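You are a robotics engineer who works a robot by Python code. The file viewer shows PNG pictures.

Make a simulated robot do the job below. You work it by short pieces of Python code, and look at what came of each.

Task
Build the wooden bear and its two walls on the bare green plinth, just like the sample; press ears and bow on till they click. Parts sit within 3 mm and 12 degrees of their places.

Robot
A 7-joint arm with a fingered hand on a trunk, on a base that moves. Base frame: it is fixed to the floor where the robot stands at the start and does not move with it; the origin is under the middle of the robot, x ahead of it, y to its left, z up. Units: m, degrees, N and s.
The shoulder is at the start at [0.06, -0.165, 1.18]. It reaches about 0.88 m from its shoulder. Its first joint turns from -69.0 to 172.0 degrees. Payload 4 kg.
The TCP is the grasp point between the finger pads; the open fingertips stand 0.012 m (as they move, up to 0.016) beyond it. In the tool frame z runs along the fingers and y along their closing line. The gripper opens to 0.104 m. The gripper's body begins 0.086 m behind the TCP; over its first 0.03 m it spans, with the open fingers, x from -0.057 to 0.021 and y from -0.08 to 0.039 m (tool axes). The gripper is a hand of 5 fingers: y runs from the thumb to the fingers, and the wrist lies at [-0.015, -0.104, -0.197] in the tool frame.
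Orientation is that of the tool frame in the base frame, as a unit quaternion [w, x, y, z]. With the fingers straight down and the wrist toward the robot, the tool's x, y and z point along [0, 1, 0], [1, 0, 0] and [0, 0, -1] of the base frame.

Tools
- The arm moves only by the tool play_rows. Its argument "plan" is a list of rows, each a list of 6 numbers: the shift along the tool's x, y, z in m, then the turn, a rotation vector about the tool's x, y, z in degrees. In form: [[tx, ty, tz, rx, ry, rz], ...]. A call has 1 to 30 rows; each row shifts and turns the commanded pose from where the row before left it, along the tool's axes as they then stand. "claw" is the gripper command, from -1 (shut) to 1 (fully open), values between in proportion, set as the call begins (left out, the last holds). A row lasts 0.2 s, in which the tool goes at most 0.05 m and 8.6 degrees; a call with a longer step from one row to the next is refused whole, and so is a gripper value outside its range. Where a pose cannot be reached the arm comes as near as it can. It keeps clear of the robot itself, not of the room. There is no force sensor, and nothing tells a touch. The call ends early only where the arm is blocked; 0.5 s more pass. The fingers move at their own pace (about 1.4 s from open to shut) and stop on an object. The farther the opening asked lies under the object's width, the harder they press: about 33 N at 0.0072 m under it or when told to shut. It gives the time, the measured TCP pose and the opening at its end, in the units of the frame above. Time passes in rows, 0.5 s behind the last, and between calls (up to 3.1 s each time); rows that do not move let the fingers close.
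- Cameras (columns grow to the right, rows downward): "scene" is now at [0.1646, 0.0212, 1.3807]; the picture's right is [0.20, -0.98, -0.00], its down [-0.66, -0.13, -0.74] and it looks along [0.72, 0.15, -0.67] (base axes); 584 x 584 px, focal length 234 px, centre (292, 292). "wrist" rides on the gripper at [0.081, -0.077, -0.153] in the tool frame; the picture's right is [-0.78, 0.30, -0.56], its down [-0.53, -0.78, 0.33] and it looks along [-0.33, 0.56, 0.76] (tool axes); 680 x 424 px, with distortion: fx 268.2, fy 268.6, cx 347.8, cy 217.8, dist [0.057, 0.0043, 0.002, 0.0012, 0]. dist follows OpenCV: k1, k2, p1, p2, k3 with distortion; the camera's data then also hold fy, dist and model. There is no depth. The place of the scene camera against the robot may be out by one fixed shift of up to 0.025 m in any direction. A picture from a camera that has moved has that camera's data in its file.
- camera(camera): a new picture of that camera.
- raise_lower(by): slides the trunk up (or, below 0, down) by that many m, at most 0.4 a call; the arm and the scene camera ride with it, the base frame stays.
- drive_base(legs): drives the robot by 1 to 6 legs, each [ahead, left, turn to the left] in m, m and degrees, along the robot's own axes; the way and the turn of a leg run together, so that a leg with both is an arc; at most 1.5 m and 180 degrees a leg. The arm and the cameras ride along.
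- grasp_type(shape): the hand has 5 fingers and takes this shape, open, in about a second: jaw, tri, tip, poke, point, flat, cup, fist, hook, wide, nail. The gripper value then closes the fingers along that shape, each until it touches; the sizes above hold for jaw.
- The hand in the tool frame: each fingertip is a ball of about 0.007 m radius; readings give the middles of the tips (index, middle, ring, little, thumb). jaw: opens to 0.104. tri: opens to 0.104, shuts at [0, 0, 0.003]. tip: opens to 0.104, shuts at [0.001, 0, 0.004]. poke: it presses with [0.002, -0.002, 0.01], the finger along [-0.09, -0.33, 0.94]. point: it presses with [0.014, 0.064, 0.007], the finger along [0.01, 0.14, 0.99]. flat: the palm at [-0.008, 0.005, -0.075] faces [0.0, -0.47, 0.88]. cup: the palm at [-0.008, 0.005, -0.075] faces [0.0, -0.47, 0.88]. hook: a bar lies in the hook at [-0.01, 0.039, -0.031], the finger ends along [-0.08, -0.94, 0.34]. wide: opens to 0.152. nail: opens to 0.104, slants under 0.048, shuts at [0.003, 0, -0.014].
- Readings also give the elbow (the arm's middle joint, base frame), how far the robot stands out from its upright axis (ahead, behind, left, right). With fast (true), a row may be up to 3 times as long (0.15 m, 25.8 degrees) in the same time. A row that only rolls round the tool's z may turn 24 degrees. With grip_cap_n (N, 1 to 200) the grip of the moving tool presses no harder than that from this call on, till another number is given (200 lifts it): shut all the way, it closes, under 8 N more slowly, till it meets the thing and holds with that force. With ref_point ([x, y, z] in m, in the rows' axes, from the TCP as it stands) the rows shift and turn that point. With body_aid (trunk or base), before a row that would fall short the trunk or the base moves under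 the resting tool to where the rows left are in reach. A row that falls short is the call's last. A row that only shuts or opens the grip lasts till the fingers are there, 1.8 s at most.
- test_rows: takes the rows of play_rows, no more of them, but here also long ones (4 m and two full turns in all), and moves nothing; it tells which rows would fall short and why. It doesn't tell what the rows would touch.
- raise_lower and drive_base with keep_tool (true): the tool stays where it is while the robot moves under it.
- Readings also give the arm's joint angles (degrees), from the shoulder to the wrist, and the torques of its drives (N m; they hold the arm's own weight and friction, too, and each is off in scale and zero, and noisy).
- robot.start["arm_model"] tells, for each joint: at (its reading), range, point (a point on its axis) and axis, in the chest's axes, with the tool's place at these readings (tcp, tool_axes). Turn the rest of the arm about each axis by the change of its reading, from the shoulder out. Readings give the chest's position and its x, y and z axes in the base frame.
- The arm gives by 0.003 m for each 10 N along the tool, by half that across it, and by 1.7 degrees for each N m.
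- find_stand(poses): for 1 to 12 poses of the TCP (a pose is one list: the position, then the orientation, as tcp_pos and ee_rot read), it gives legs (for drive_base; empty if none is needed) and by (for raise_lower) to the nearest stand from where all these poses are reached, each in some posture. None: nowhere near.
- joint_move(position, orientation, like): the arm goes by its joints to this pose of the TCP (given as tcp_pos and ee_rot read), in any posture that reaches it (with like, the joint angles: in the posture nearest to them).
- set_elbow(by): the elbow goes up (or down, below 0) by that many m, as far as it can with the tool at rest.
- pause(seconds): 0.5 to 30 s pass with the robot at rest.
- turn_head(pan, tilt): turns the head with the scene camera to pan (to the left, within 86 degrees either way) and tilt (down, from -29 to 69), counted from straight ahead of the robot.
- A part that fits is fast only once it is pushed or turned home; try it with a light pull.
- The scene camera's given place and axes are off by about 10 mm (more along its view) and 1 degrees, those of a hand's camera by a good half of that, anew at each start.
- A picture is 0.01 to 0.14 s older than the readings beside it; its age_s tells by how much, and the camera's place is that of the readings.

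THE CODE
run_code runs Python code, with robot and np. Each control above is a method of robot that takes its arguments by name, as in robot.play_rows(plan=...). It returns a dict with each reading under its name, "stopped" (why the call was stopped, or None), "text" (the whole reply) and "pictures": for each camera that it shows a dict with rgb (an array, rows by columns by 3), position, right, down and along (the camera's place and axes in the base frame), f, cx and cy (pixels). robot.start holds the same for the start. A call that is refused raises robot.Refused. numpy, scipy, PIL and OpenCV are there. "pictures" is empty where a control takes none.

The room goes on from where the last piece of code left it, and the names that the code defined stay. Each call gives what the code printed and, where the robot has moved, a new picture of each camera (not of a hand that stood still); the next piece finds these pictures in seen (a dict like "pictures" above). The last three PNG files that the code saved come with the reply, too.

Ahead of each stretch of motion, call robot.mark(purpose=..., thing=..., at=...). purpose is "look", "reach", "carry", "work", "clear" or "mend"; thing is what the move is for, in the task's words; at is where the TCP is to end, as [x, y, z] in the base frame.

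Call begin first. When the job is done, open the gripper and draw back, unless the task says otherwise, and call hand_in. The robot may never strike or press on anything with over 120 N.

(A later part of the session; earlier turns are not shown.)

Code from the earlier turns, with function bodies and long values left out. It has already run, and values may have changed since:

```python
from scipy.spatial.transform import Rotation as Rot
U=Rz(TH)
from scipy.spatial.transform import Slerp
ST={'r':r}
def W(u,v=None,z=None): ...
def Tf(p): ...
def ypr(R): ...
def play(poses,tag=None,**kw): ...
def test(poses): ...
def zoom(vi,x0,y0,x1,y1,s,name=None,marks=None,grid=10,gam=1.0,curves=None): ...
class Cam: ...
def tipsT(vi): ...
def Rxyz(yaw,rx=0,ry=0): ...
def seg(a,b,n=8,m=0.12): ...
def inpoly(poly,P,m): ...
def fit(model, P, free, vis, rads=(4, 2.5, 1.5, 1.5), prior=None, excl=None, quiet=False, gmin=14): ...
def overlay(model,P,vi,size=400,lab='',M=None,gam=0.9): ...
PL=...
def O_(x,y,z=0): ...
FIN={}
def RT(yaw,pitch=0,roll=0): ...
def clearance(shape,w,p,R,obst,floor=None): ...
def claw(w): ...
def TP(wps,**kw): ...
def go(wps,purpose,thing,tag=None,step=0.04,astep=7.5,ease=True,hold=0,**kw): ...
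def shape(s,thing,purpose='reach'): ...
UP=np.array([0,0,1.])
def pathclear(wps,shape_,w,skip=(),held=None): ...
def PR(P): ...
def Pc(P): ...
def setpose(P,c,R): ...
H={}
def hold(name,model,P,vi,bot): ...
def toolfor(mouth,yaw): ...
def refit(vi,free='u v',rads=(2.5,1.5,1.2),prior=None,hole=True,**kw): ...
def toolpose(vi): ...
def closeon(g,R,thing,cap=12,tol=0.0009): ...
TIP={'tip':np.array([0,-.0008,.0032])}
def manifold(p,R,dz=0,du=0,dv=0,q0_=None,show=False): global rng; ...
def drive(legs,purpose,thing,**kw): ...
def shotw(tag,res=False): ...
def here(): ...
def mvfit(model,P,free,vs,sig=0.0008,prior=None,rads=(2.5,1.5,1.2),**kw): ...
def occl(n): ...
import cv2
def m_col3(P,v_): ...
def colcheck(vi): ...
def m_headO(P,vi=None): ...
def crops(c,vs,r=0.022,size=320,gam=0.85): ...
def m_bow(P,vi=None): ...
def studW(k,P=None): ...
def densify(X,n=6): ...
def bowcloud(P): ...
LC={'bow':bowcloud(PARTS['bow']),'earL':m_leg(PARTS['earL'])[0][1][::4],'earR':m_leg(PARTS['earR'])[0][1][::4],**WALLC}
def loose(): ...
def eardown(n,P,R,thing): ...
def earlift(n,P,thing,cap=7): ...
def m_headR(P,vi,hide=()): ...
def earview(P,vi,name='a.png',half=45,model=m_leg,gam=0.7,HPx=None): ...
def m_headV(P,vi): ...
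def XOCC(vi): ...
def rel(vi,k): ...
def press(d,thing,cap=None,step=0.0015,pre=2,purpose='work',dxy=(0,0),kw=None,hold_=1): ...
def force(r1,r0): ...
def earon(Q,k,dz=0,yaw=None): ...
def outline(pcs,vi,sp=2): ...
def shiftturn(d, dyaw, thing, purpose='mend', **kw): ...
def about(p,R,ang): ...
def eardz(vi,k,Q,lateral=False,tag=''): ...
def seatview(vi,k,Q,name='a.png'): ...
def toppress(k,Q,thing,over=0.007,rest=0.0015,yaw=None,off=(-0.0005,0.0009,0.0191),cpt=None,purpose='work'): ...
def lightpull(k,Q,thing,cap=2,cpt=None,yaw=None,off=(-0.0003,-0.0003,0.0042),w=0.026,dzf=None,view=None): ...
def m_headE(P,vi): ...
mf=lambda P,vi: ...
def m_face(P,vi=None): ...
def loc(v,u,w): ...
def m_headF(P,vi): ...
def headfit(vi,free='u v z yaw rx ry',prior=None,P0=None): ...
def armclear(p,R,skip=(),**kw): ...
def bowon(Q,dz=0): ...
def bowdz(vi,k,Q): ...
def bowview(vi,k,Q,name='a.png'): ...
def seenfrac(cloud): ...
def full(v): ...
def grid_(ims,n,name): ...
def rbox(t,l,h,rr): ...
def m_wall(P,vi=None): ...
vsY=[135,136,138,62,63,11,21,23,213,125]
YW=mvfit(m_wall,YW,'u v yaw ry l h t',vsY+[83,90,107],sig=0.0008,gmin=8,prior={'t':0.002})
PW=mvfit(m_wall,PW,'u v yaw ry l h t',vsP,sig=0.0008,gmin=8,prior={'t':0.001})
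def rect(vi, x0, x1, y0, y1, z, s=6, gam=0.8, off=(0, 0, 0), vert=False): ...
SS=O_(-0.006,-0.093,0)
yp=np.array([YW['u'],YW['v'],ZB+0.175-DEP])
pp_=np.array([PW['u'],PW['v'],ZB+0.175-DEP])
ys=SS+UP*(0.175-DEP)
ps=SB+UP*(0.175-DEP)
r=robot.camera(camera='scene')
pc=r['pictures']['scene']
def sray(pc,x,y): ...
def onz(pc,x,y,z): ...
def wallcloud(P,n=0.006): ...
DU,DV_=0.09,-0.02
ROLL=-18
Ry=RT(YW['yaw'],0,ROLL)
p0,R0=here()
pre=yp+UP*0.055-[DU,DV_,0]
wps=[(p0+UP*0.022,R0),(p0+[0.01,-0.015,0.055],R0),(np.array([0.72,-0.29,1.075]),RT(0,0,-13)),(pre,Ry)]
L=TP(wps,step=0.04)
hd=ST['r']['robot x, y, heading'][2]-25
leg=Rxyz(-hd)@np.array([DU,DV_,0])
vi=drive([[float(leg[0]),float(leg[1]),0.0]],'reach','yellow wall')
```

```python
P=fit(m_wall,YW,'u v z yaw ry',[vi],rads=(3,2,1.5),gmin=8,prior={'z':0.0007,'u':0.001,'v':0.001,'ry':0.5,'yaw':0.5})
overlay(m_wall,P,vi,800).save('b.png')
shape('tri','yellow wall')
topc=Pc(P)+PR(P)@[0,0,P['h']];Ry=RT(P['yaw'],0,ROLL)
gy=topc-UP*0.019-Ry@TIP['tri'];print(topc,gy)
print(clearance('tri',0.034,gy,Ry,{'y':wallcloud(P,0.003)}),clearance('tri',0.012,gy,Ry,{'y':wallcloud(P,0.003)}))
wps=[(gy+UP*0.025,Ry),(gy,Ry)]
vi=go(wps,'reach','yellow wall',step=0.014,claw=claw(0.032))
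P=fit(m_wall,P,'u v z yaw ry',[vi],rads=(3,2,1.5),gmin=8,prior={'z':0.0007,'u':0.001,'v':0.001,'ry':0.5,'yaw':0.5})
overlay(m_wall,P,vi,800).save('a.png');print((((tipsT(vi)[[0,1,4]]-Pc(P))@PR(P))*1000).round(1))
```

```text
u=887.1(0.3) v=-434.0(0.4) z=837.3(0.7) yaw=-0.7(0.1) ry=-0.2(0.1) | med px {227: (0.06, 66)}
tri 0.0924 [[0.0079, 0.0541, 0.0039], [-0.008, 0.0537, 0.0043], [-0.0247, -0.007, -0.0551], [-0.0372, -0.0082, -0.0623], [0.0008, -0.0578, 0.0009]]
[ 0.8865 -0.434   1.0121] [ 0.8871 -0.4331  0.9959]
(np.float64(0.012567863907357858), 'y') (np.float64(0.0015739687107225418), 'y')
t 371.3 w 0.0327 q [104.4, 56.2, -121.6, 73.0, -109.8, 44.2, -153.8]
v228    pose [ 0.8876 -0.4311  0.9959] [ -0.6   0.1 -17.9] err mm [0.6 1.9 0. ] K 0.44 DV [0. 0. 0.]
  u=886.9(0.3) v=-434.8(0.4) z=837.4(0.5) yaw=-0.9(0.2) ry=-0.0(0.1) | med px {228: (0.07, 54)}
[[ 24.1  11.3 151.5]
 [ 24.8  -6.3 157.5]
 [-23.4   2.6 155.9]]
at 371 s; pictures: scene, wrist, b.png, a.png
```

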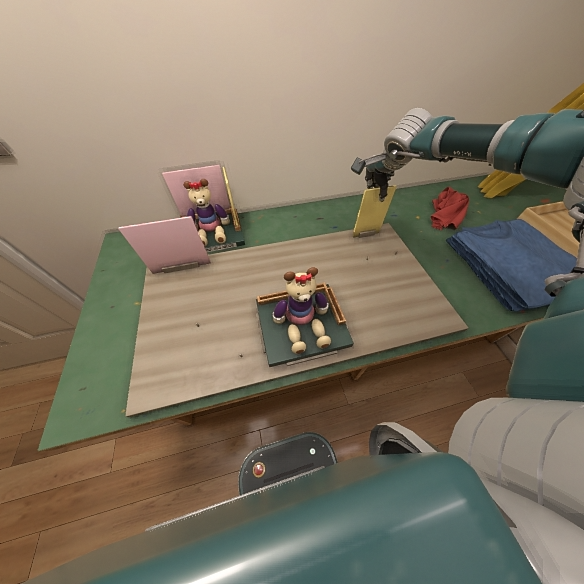

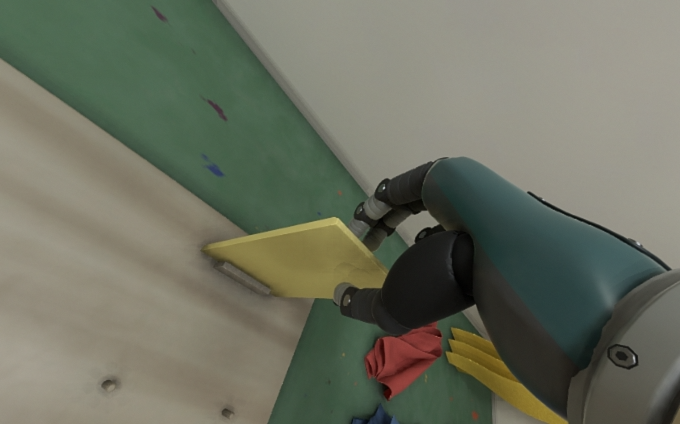

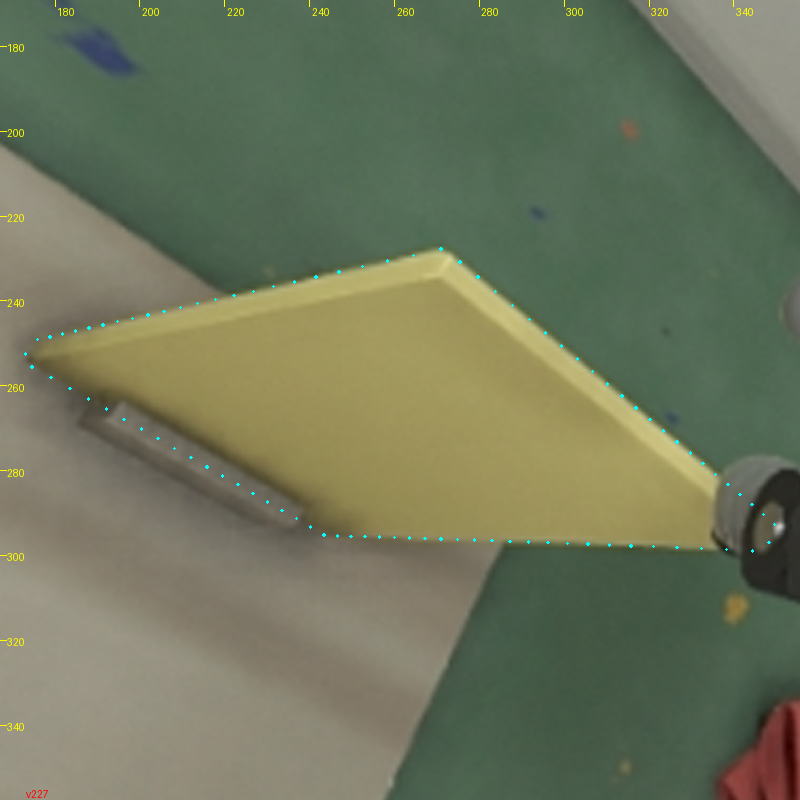

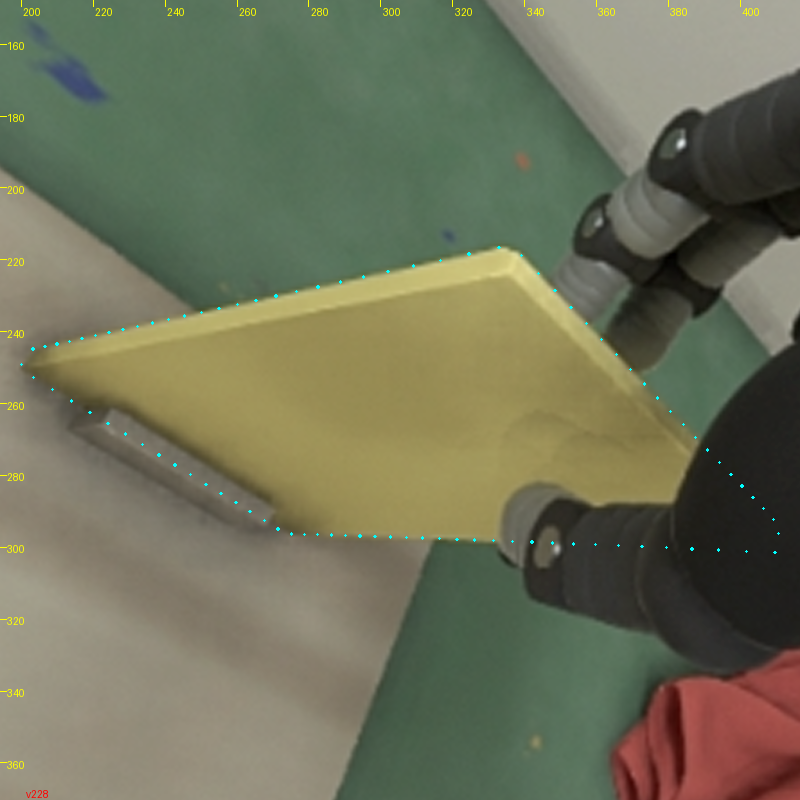

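```python
def tbox(t,l,h,ch,ct,cy):
    o=[]
    for z,dx,dy in((0,ct,cy),(ch,0,0),(h-ch,0,0),(h,ct,cy)):
        for sx,sy in((-1,-1),(1,-1),(1,1),(-1,1)): o.append([sx*(t/2-dx),sy*(l/2-dy),z])
    return np.array(o)
def m_wall(P,vi=None):
    X0=tbox(P['t'],P['l'],P['h'],P['ch'],P['ct'],P['cy']);R=PR(P);c=Pc(P)
    zmin=P.get('zmin',0.006);ymid=P.get('ymid',0)
    def keep(X,p,C):
        Y=(X-c)@R;return ~((Y[:,2]<zmin)&(np.abs(Y[:,1])<ymid))
    return [('hull',X0@R.T+c,dict(keep=keep))]
YW.update(ch=0.005,ct=0.001,cy=0.001,ymid=0.04)
YW=mvfit(m_wall,YW,'u v yaw ry l h t ct',vsY+[83,90,107,226,227,228],sig=0.0006,gmin=8,prior={'t':0.002,'ct':0.001})
ims=[]
for v,X in ((228,[0,.049,.172]),(227,[0,.049,.172]),(62,[0,.049,.172]),(136,[0,.049,.003]),(136,[0,-.049,.003]),(228,[0,.049,.003])):
    c=Cam(v)(Pc(YW)+PR(YW)@X)[0];pc_=mvfit.mm(mvfit.Q,v)[0][1]
    ims.append(zoom(v,c[0]-14,c[1]-14,c[0]+14,c[1]+14,15,marks=[(Cam(v)(pc_),'red')],gam=0.8))
grid_(ims,3,'a.png')
```

```text
{'u': 886.1, 'v': -433.8, 'yaw': -0.7, 'ry': -0.1, 'l': 97.7, 'h': 175.1, 't': 6.1, 'ct': 1.0} {135: [0.4, -0.3, -0.1], 136: [-0.2, 0.1, -0.8], 138: [0.2, -0.2, 0.3], 62: [0.2, -0.3, -0.3], 63: [0.2, -0.1, 0.1], 11: [0.2, 0.1, 0.5], 21: [0.1, 0.1, -0.1], 23: [0.1, -0.1, -0.2], 213: [0.0, 0.0, 0.3], 125: [-0.7, -0.1, 0.0], 83: [0.4, 0.0, 0.0], 90: [-0.5, -0.0, 0.3], 107: [-0.7, -0.2, 0.2], 226: [-0.3, 0.0, 0.3], 227: [0.3, 0.7, -0.3], 228: [-0.1, 0.5, -0.3]}
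   res {135: (0.05, 68), 136: (0.04, 43), 138: (0.05, 54), 62: (0.08, 63), 63: (0.08, 55), 11: (0.05, 82), 21: (0.05, 62), 23: (0.04, 56), 213: (0.06, 40), 125: (0.07, 36), 83: (0.12, 71), 90: (0.12, 58), 107: (0.06, 85), 226: (0.06, 70), 227: (0.06, 65), 228: (0.07, 54)}
at 371 s; pictures: a.png
```

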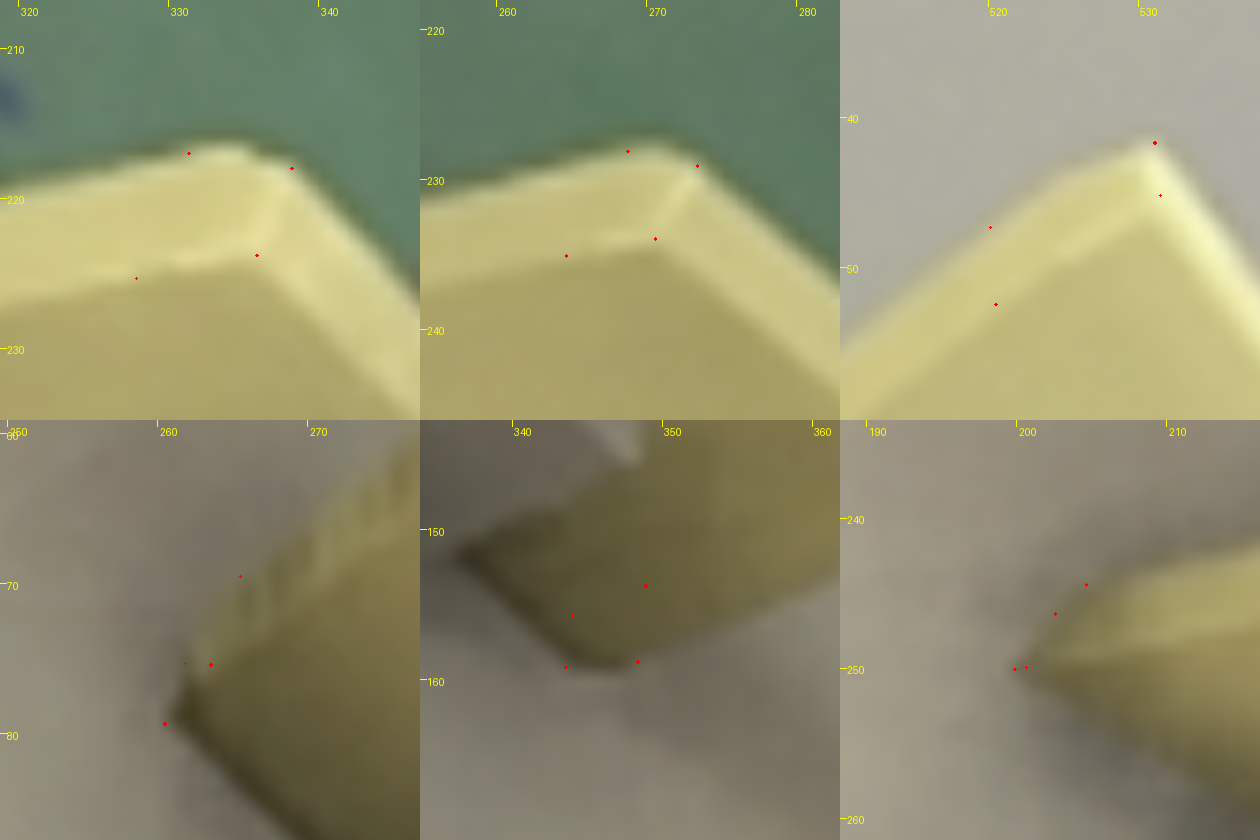

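```python
YW.update(ch=0.003,ct=0.0011,cy=0.0011)
YW=mvfit(m_wall,YW,'u v yaw ry l h t',vsY+[83,90,107,226,227,228],sig=0.0006,gmin=8,prior={'t':0.002})
P=fit(m_wall,YW,'u v z yaw ry',[228],rads=(2,1.5),gmin=8,prior={'z':0.0005,'u':0.001,'v':0.001,'ry':0.5,'yaw':0.5})
p0,R0=here()
vi=closeon(p0,R0,'yellow wall',cap=12)
P1=fit(m_wall,P,'u v z yaw rx ry',[vi],rads=(3,2,1.5),gmin=8,prior={'z':0.0005,'u':0.001,'v':0.001,'ry':1,'rx':0.3,'yaw':1})
hold('ywall',m_wall,P1,vi,[0,0,0])
overlay(m_wall,P1,vi,800).save('a.png');print((((tipsT(vi)[[0,1,4]]-Pc(P1))@PR(P1))*1000).round(1))
```

```text
{'u': 886.1, 'v': -433.8, 'yaw': -0.6, 'ry': -0.1, 'l': 97.7, 'h': 175.2, 't': 6.2} {135: [0.4, -0.3, -0.1], 136: [-0.2, 0.1, -0.9], 138: [0.2, -0.2, 0.2], 62: [0.3, -0.3, -0.3], 63: [0.1, -0.1, 0.1], 11: [0.2, 0.0, 0.5], 21: [0.1, 0.1, -0.0], 23: [0.1, -0.2, -0.1], 213: [-0.1, 0.1, 0.3], 125: [-0.8, -0.1, 0.0], 83: [0.4, 0.0, -0.0], 90: [-0.5, -0.1, 0.4], 107: [-0.7, -0.1, 0.1], 226: [-0.3, 0.1, 0.4], 227: [0.4, 0.6, -0.2], 228: [-0.1, 0.4, -0.2]}
   res {135: (0.06, 69), 136: (0.05, 44), 138: (0.04, 54), 62: (0.07, 62), 63: (0.07, 56), 11: (0.06, 82), 21: (0.06, 62), 23: (0.05, 56), 213: (0.07, 40), 125: (0.07, 36), 83: (0.1, 71), 90: (0.11, 61), 107: (0.06, 84), 226: (0.05, 69), 227: (0.05, 65), 228: (0.06, 56)}
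  u=886.0(0.3) v=-433.4(0.3) z=839.5(0.4) yaw=-0.7(0.1) ry=-0.1(0.1) | med px {228: (0.06, 56)}
   corr mm 0.0
t 374.1 w 0.0021 q [104.4, 56.3, -121.6, 73.1, -109.9, 44.2, -153.6]
[0.008, 0.0061, 0.0041] [-0.0074, 0.0068, 0.0034] [-0.0001, -0.0088, 0.0036]
v229    pose [ 0.8876 -0.4311  0.9959] [ -0.6   0.2 -17.9] err mm [ 0.3  1.1 -0.1] K 0 DV [0. 0. 0.]
  u=886.2(0.3) v=-433.2(0.3) z=839.6(0.4) yaw=-2.1(0.1) rx=-0.0(0.1) ry=0.0(0.1) | med px {229: (0.06, 59)}
   in hand: origin [ 45.9  -1.9 149.4] mouth [ 45.9  -1.9 149.4]
[[  7.1   8.6 149.9]
 [  8.2  -5.8 155.3]
 [ -7.6   0.7 152.8]]
at 374 s; pictures: scene, wrist, a.png
```

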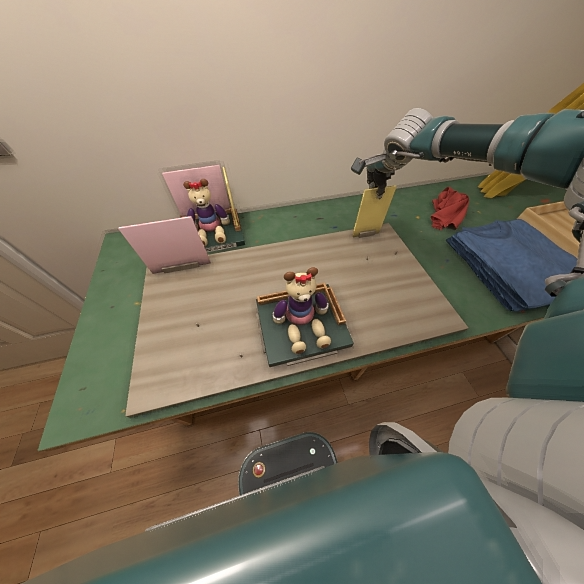

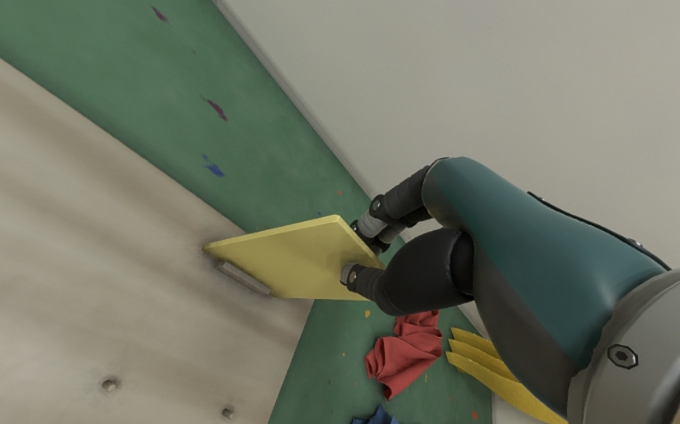

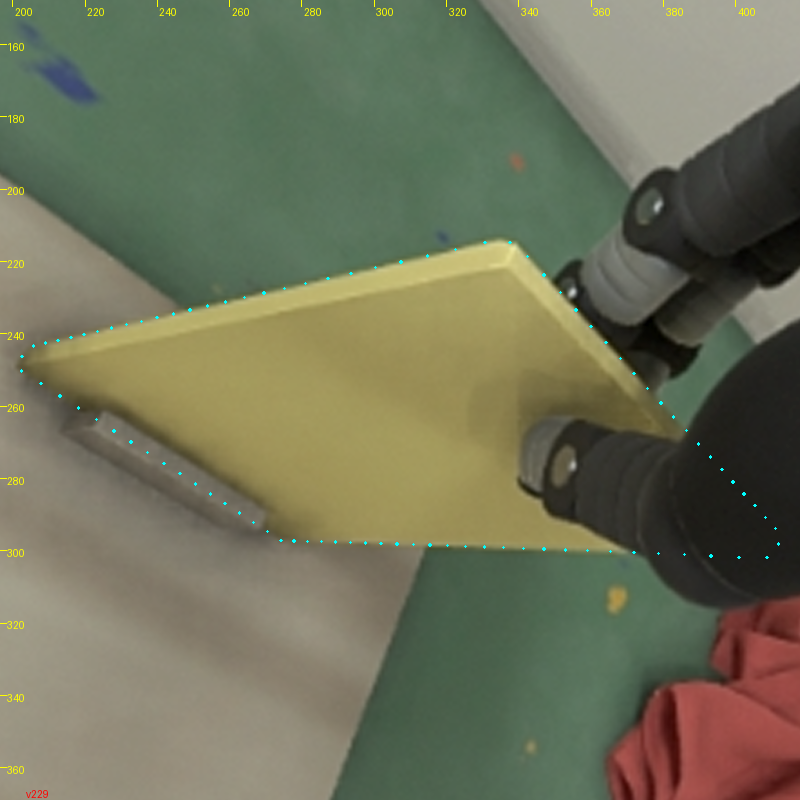

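```python
p0,R0=here()
vi=go([(p0+UP*0.02,R0),(p0+UP*0.045,R0)],'carry','yellow wall',step=0.012)
H['P']['ymid']=0
KWW=dict(free='u v z yaw rx ry',hole=False,prior={'u':.003,'v':.002,'z':.001,'yaw':4,'rx':1,'ry':2},gmin=8)
P2=refit(vi,rads=(6,4,2.5,1.5),**KWW)
overlay(m_wall,P2,vi,800).save('a.png');print((((tipsT(vi)[[0,1,4]]-Pc(P2))@PR(P2))*1000).round(1))
```

```text
t 375.6 w 0.002 q [108.7, 57.2, -119.7, 73.8, -107.1, 49.3, -157.8]
v230    pose [ 0.8861 -0.4327  1.0415] [ -0.7   0.1 -17.8] err mm [-1.2 -0.5  0.6] K 0.38 DV [0. 0. 0.]
  u=879.0(0.2) v=-432.5(0.3) z=885.7(0.5) yaw=-2.8(0.1) rx=0.7(0.1) ry=2.1(0.1) | med px {230: (0.04, 73)}
   slip mm [-5.51  2.01  0.45] deg [np.float64(0.6), np.float64(1.9), np.float64(-0.7)]
   in hand: origin [ 47.6  -7.4 148.4] mouth [ 47.6  -7.4 148.4]
[[  7.5   8.3 149.8]
 [  8.5  -6.1 155.3]
 [ -7.3   0.2 152.2]]
at 376 s; pictures: scene, wrist, a.png
```

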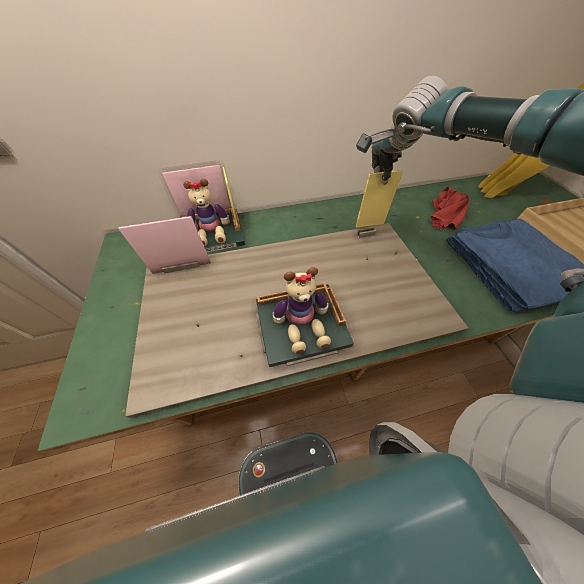

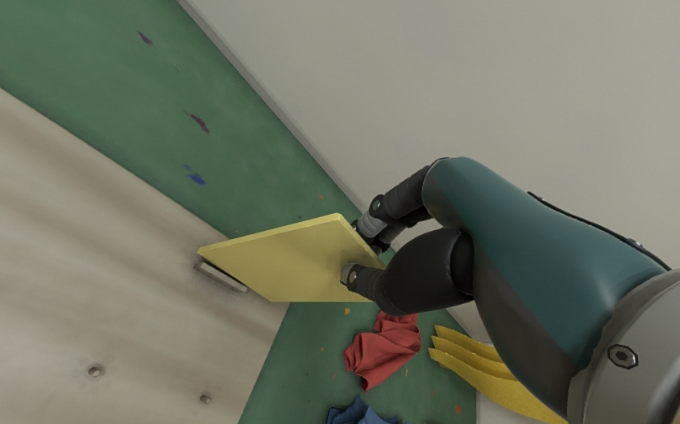

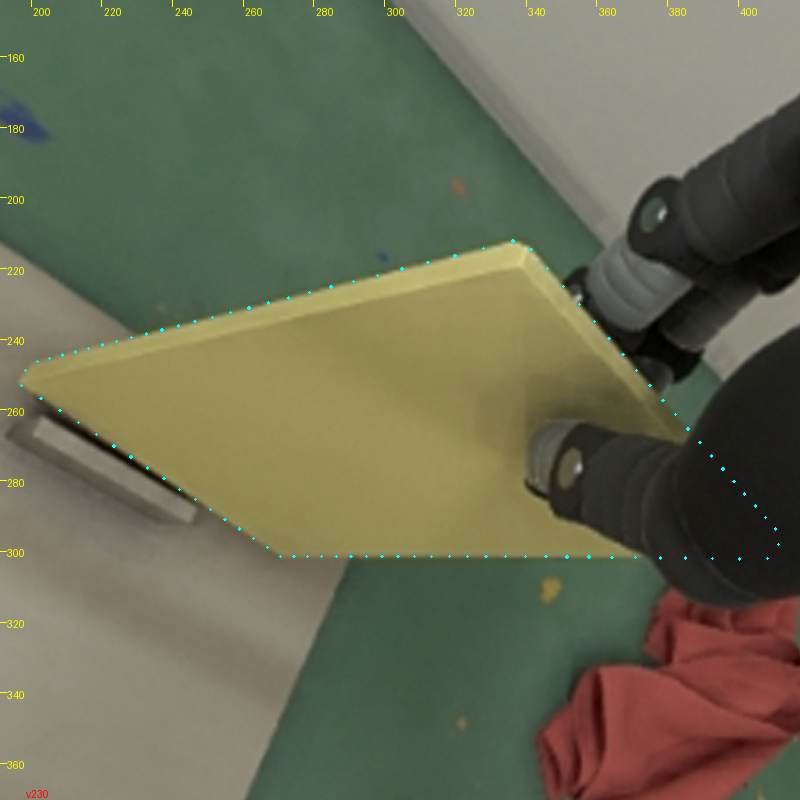

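```python
def heldwall():
    P=setpose(H['P'],H['c'],H['R']);X=wallcloud(P,0.012);return np.c_[X,np.zeros(len(X))]
YAWS=PL['pyaw']-90
ph,Rh=toolfor(SS+UP*0.030,YAWS);print(ph,ypr(U@Rh),manifold(ph,Rh),armclear(ph,Rh,skip=('ywall',)))
p0,R0=here();sl=Slerp([0,1],Rot.from_matrix(np.array([R0,Rh])))
wps=[(np.array([0.84,-0.405,1.062]),sl(0.16).as_matrix()),(np.array([0.73,-0.325,1.072]),sl(0.6).as_matrix()),(ph+[0.015,-0.035,0.016],sl(0.93).as_matrix()),(ph+[0,-0.004,0.005],Rh),(ph,Rh)]
cl=pathclear(wps,'tri',0.006,['ywall'],held=heldwall())
L=TP(wps,step=0.03,astep=6);print(len(L));t_=test(L)
```

```text
[ 0.6249 -0.2155  1.0476] [-88.5755   2.1908 -18.4119] (np.float64(11.0), (3, array([ 126.,   33., -136.,  112.,  -74.,  102.,  -35.]))) (np.float64(11.0), 'elbow', array([ 0.52, -0.34,  1.39]), 'wrist', array([ 0.67, -0.1 ,  1.24]), 'forearm clear', np.float64(0.156))
clearance (np.float64(0.012), 'slotS', array([ 0.625, -0.215,  1.048]))
17
every row is in reach
fingertips at the last pose, as now bent (base frame): [[0.666, 0.065, 1.041], [0.652, 0.059, 1.047], [0.651, 0.074, 1.117], [0.641, 0.071, 1.125], [0.652, 0.076, 1.044]]
at 376 s; pictures: scene, wrist
```

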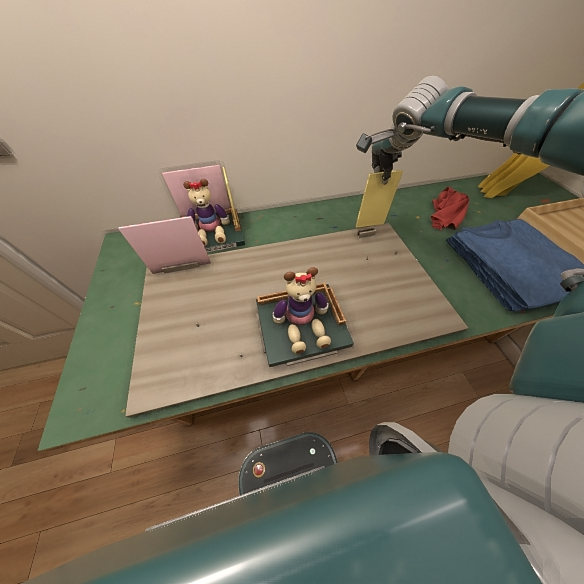

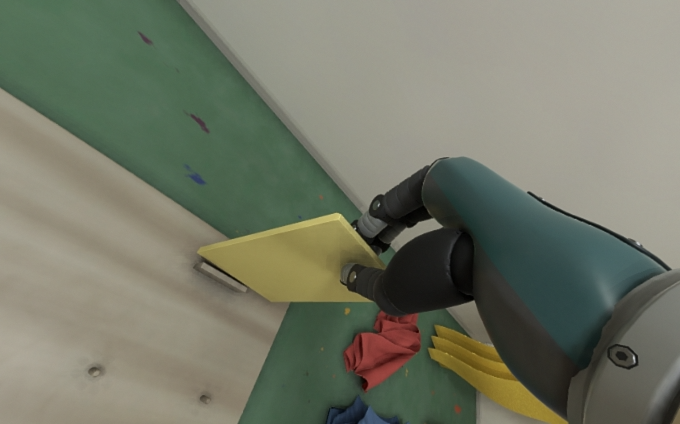

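```python
vi=go(wps,'carry','yellow wall',step=0.03,astep=6)
P2=refit(vi,rads=(8,5,2.5,1.5),**KWW)
overlay(m_wall,P2,vi,800).save('a.png')
def toPl(X): return (np.array(X)-O_(0,0,0))@Rxyz(PL['pyaw'])
print('bottom',(toPl(Pc(P2))*1000).round(1))
```

```text
t 379.5 w 0.0011 q [119.6, 38.0, -127.0, 112.3, -77.9, 108.8, -32.9]
v231    pose [ 0.6249 -0.2152  1.0483] [-88.8   2.3 -18.5] err mm [0.  0.3 0.7] K 0.58 DV [-0.2  0.4 -0.2]
  u=628.8(0.3) v=-208.2(0.2) z=889.3(0.6) yaw=-89.6(0.1) rx=2.6(0.1) ry=-2.6(0.2) | med px {231: (0.14, 75)}
   slip mm [ 5.83  5.88 -3.09] deg [np.float64(2.8), np.float64(-2.6), np.float64(1.2)]
   in hand: origin [ 54.1 -13.3 149.2] mouth [ 54.1 -13.3 149.2]
bottom [ -0.4 -87.   27.6]
at 380 s; pictures: scene, wrist, a.png
```

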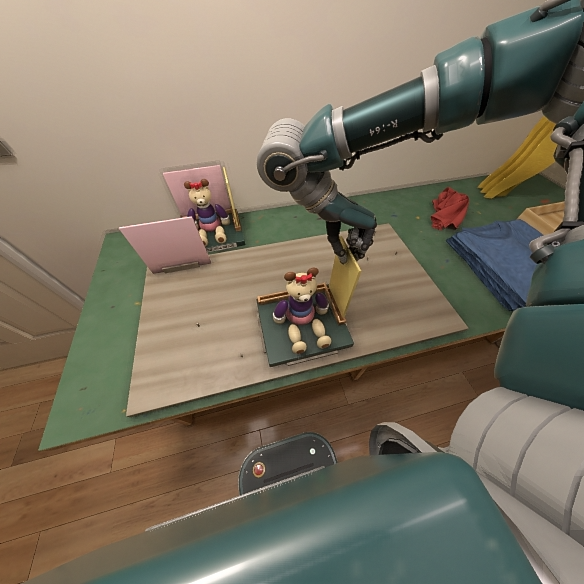

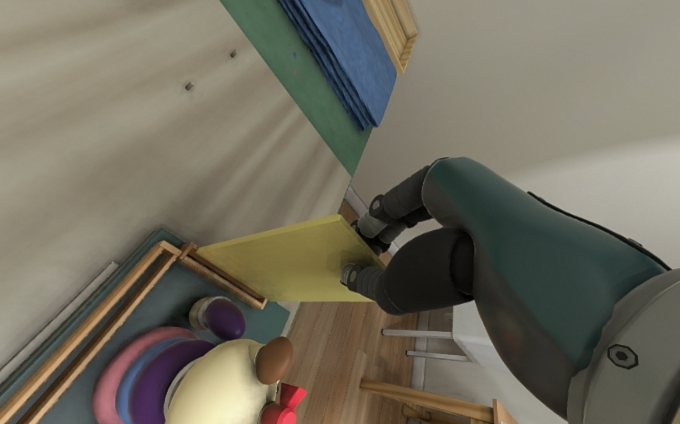

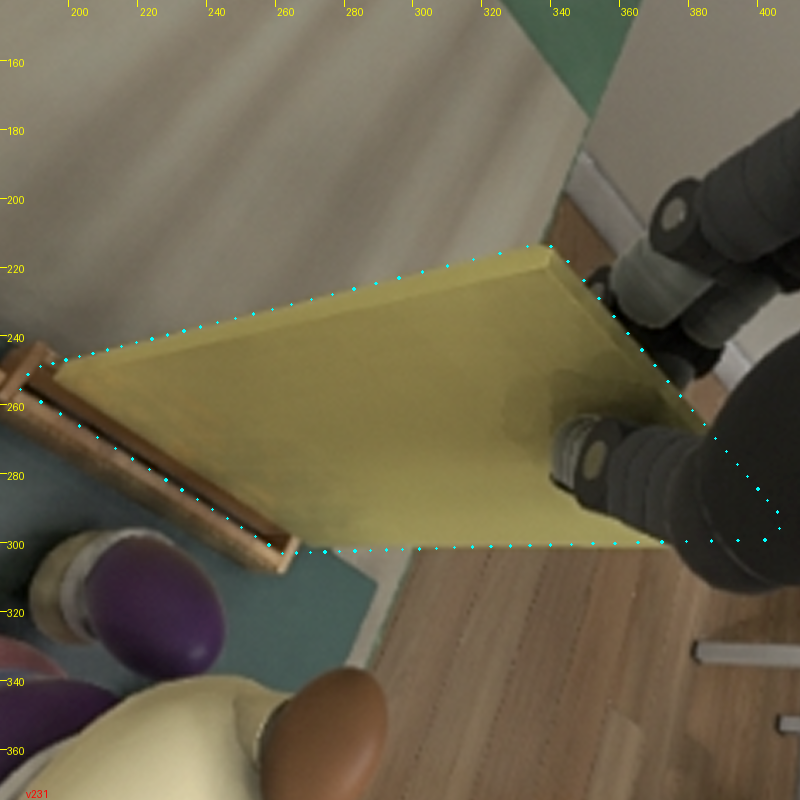

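```python
Pprev=fit(m_wall,dict(H['P'],u=0.879,v=-0.4325,z=0.8857,yaw=-2.8,rx=0.7,ry=2.1),'u v z yaw rx ry',[230],rads=(2,1.5),gmin=8,prior=KWW['prior'])
hold('ywall',m_wall,Pprev,230,[0,0,0])
KWW['prior']={'u':.002,'v':.002,'z':.0005,'yaw':2,'rx':1,'ry':1}
P2=refit(231,rads=(2,1.5,1.2),**KWW)
print('bottom',(toPl(Pc(P2))*1000).round(1))
def slotlines(kind):
    if kind=='S': return [[(-56,-88.2),(44,-88.2),(44,-97.8),(-56,-97.8)],[(-60,-83.7),(48,-83.7),(48,-102.3),(-60,-102.3)]]
    return [[(53.2,-84),(62.8,-84),(62.8,94),(53.2,94)],[(48.7,-89.5),(67.3,-89.5),(67.3,99.5),(48.7,99.5)]]
def slotpts(kind,off=(0,0,0)):
    o=[]
    for q in slotlines(kind):
        for a,b in zip(q,q[1:]+q[:1]):
            n=max(3,int(np.linalg.norm(np.subtract(a,b))/3));o+=[O_(x/1000,y/1000,0.018)+off for x,y in seg(a,b,n,0)]
    return np.array(o)
def wallview(P,vi,kind,name='a.png',off=(0,0,0),s=9,gam=0.75):
    C=Cam(vi);q=C(slotpts(kind,off));lo,hi=q.min(0)-12,q.max(0)+12;s=min(s,1300/(hi-lo).max())
    X=m_wall(P)[0][1];E=np.concatenate([seg(X[a],X[b],n,0) for a,b,n in((0,3,30),(0,4,2),(3,7,2),(4,8,60),(7,11,60),(3,2,3),(2,6,2),(6,10,60))])
    return zoom(vi,lo[0],lo[1],hi[0],hi[1],s,name,marks=[(q,'red'),(C(E),'cyan')],gam=gam)
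wallview(P2,231,'S');
```

```text
u=879.0(0.2) v=-432.5(0.3) z=885.8(0.5) yaw=-2.7(0.1) rx=0.7(0.1) ry=2.1(0.1) | med px {230: (0.04, 73)}
   in hand: origin [ 47.6  -7.4 148.3] mouth [ 47.6  -7.4 148.3]
  u=623.3(0.3) v=-213.9(0.2) z=892.0(0.5) yaw=-90.5(0.1) rx=-0.0(0.1) ry=-0.2(0.1) | med px {231: (0.06, 73)}
   slip mm [ 0.33  0.15 -0.48] deg [np.float64(0.1), np.float64(-0.3), np.float64(0.4)]
   in hand: origin [ 48.1  -7.6 148.6] mouth [ 48.1  -7.6 148.6]
bottom [ -5.8 -92.8  30.4]
at 380 s; pictures: a.png
```

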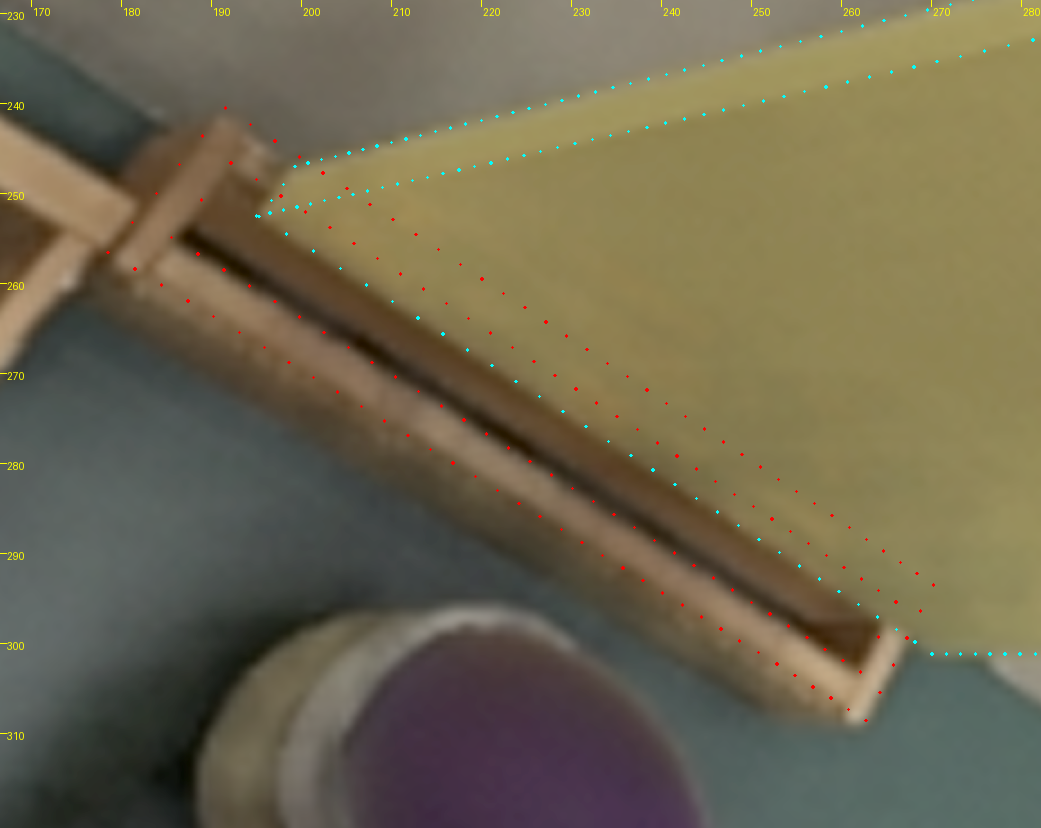

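```python
def m_slots(P,vi):
    off=np.array([P['du'],P['dv'],P['dz']]);pc=[];C=Cam(vi)
    hs=[cv2.convexHull(C(m_wall(Q)[0][1]).astype(np.float32))[:,0].astype(float) for Q in WOCC]
    hs+=[cv2.convexHull(C(FIN[k][:,:3][::5]).astype(np.float32))[:,0].astype(float) for k in ('armR','armL','head','earR','earL','pink','blue','chest','handR','handL') if ((FIN[k][:,:3]-C.c)@C.R[2]).min()>0.04]
    keep=lambda X,p,C:~np.any([inpoly(h,p,2.0) for h in hs],axis=0)
    def ln(a,b,n,w=1): pc.append(('line',seg(O_(*np.array(a)/1000),O_(*np.array(b)/1000),n,0.12)+off,dict(keep=keep,top=1,w=w)))
    for a,b,n in SLN: ln(a,b,n)
    return pc
SLN=[((-56,-88.4,18),(44,-88.4,18),24),((44,-89,18),(44,-97,18),6),((48,-90,18),(48,-102,18),6),((-56,-89,18),(-56,-97,18),6),((-60,-84,18),(-60,-102,18),8),
     ((44,-102.3,18),(48,-102.3,18),3),((49,-89.5,18),(67,-89.5,18),8),((54,-84,18),(62,-84,18),6),((54,94,18),(62,94,18),6),((49,99.5,18),(67,99.5,18),8)]
def slotoff(vi,**kw):
    F=fit(m_slots,{'du':0,'dv':0,'dz':0},'du dv dz',[vi],rads=(2,1.5,1.2),gmin=8,prior={'du':.002,'dv':.002,'dz':.0004});return np.array([F['du'],F['dv'],F['dz']])
WOCC=[]
for v in (102,105,6,210,213,29): slotoff(v)
WOCC=[P2];off=slotoff(231);print(off,'bottom rel',(toPl(Pc(P2)-off)*1000).round(1))
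wallview(P2,231,'S',off=off);
grid_([rect(v,-68,72,-110,-80,18,s=8,off=o) for v,o in ((105,(0,0,0)),(231,off))],1,'b.png')
```

```text
du=-0.0(0.1) dv=0.6(0.0) dz=-0.2(0.1) | med px {102: (0.09, 58)}
  du=-0.0(0.1) dv=0.4(0.0) dz=-0.1(0.1) | med px {105: (0.13, 59)}
  du=-0.2(0.1) dv=-0.1(0.1) dz=0.2(0.3) | med px {6: (0.23, 67)}
  du=1.0(0.1) dv=0.5(0.1) dz=-0.2(0.4) | med px {210: (0.32, 44)}
  du=0.1(0.1) dv=0.5(0.1) dz=-0.0(0.4) | med px {213: (0.32, 43)}
  du=0.3(0.1) dv=0.2(0.0) dz=0.0(0.1) | med px {29: (0.08, 46)}
  du=-0.2(0.2) dv=0.3(0.1) dz=-0.2(0.4) | med px {231: (0.13, 60)}
[-0.0002  0.0003 -0.0002] bottom rel [ -5.6 -93.1  30.5]
at 380 s; pictures: a.png, b.png
```

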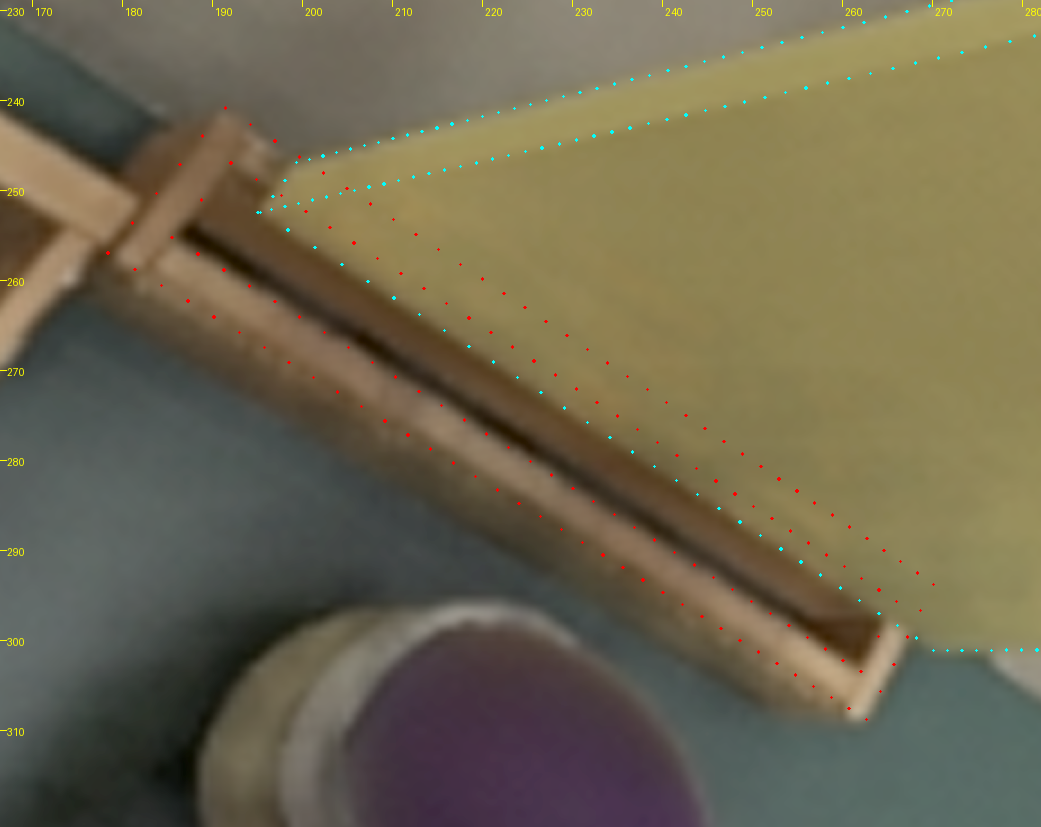

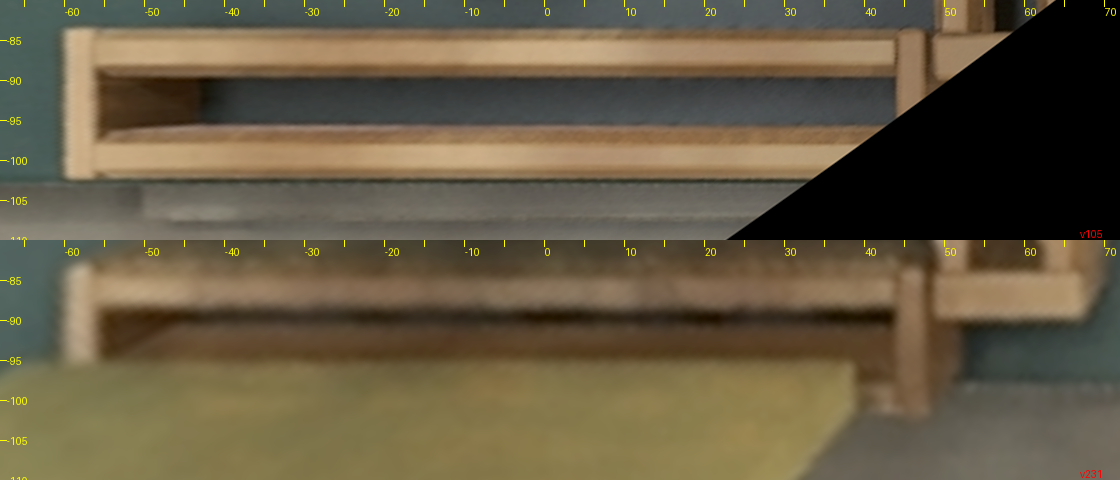

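```python
def wallstat(vi,kind,name='a.png',rads=(1.5,1.2,1.2)):
    global WOCC
    P=refit(vi,rads=rads,**KWW);WOCC=[P]+WPL;off=slotoff(vi);tg=np.array([-6,-93,0]) if kind=='S' else np.array([58,5,0])
    e=toPl(Pc(P)-off)*1000-tg;print('>> bottom-target mm',e.round(1),'yaw err',round(P['yaw']-(YAWS if kind=='S' else PL['pyaw']),2),'tilt',round(P['rx'],2),round(P['ry'],2))
    wallview(P,vi,kind,name,off=off);return e/1000,P
WPL=[]
def down(d,thing,dxy=(0,0),step=0.004):
    p0,R0=here();n=max(1,int(np.ceil(abs(d)/step)))
    L=[(W(p0+np.r_[np.array(dxy)*min(1,(i+1)/max(1,n/2)),-d*(i+1)/n]),U@R0) for i in range(n)]
    robot.mark(purpose='carry',thing=thing,at=[float(x) for x in L[-1][0]]);play(L);return shotw(thing)
r_free=ST['r']
vi=down(0.010,'yellow wall',dxy=(-0.0003,0));e,P2=wallstat(vi,'S')
```

```text
t 380.4 w 0.0011 q [118.5, 38.0, -127.3, 112.5, -78.8, 108.0, -32.4]
v232    pose [ 0.6243 -0.2155  1.0389] [-88.7   2.2 -18.4] err mm [-0.3 -0.2  0.9] K 0.76 DV [-0.2  0.7 -0.3]
  u=622.9(0.2) v=-213.2(0.1) z=882.5(0.4) yaw=-90.4(0.1) rx=0.4(0.1) ry=-0.3(0.1) | med px {232: (0.06, 73)}
   slip mm [ 0.01  0.78 -0.1 ] deg [np.float64(0.3), np.float64(-0.0), np.float64(0.0)]
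   in hand: origin [ 48.1  -8.4 148.6] mouth [ 48.1  -8.4 148.6]
  du=0.3(0.2) dv=0.2(0.1) dz=-0.1(0.4) | med px {232: (0.17, 55)}
>> bottom-target mm [-0.5  0.7 20.9] yaw err 0.28 tilt 0.37 -0.29
at 380 s; pictures: scene, wrist, a.png
```

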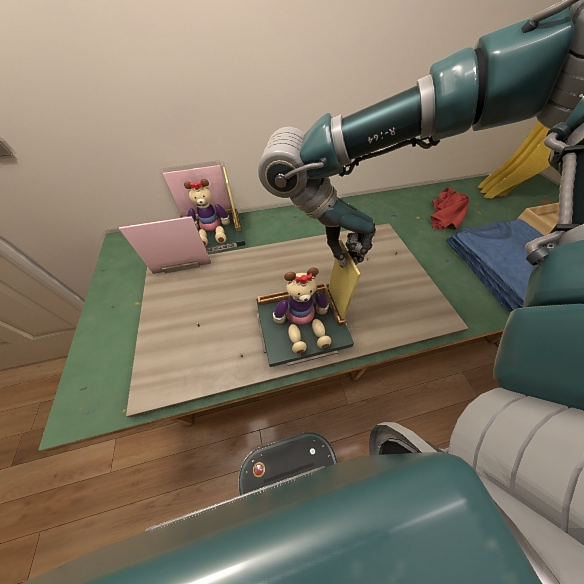

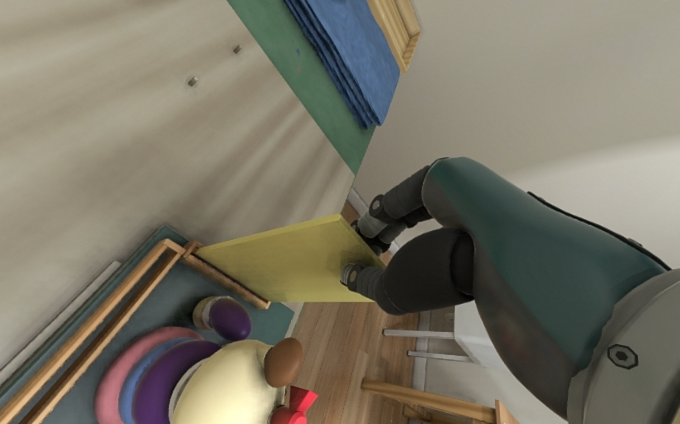

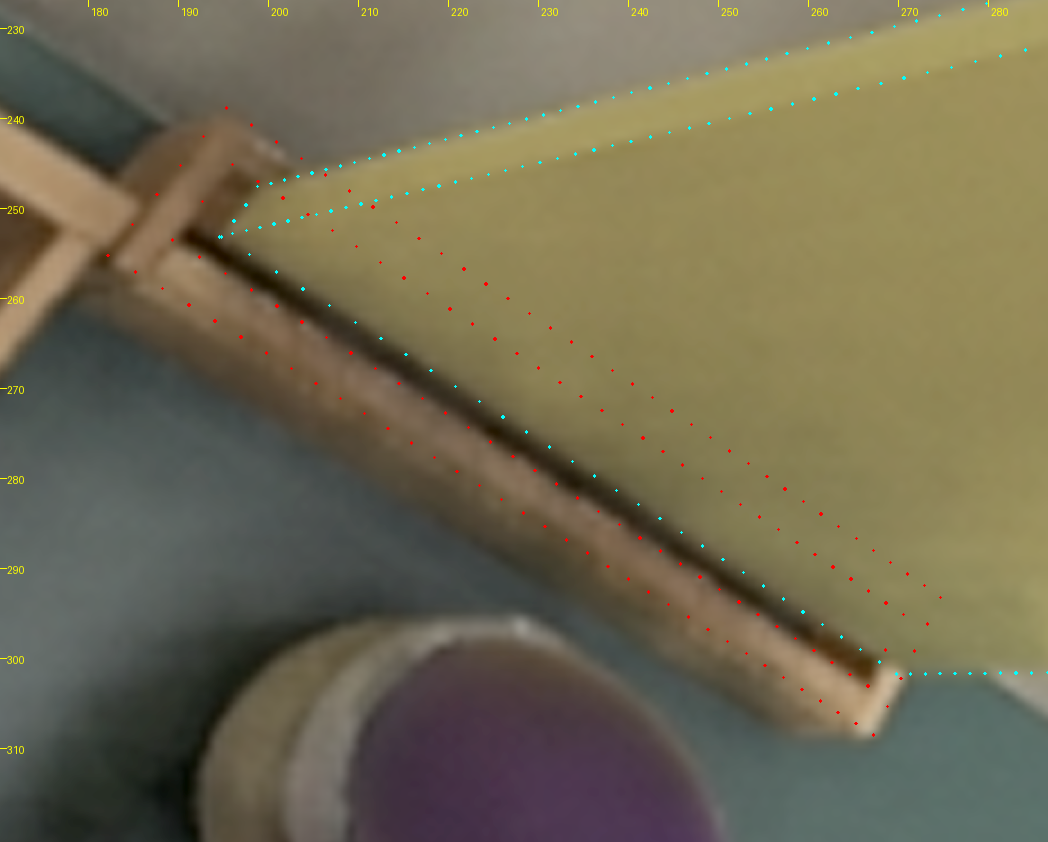

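```python
H['P']['ymid']=0.06;H['P']['zmin']=0.022
vi=down(0.010,'yellow wall',dxy=(0.0002,-0.0002),step=0.0035);print(force(ST['r'],r_free));e,P2=wallstat(vi,'S')
```

```text
t 381.4 w 0.0011 q [117.3, 37.8, -127.6, 112.5, -79.6, 107.1, -31.7]
v233    pose [ 0.6235 -0.215   1.0285] [-88.7   2.3 -18.5] err mm [-1.1  0.6 -0.2] K 0.45 DV [-0.1  0.6 -0.2]
[-0.   0.7  1.8]
  u=622.7(1.0) v=-212.9(0.9) z=871.9(0.5) yaw=-90.2(0.3) rx=0.4(0.3) ry=-0.5(0.3) | med px {233: (0.05, 49)}
   slip mm [ 0.73  0.   -0.15] deg [np.float64(0.0), np.float64(-0.2), np.float64(0.2)]
   in hand: origin [ 48.8  -8.3 148.6] mouth [ 48.8  -8.3 148.6]
  du=-0.2(0.3) dv=0.1(0.2) dz=-0.2(0.5) | med px {233: (0.16, 26)}
>> bottom-target mm [-0.2  1.1 10.5] yaw err 0.47 tilt 0.35 -0.49
at 381 s; pictures: scene, wrist, a.png
```

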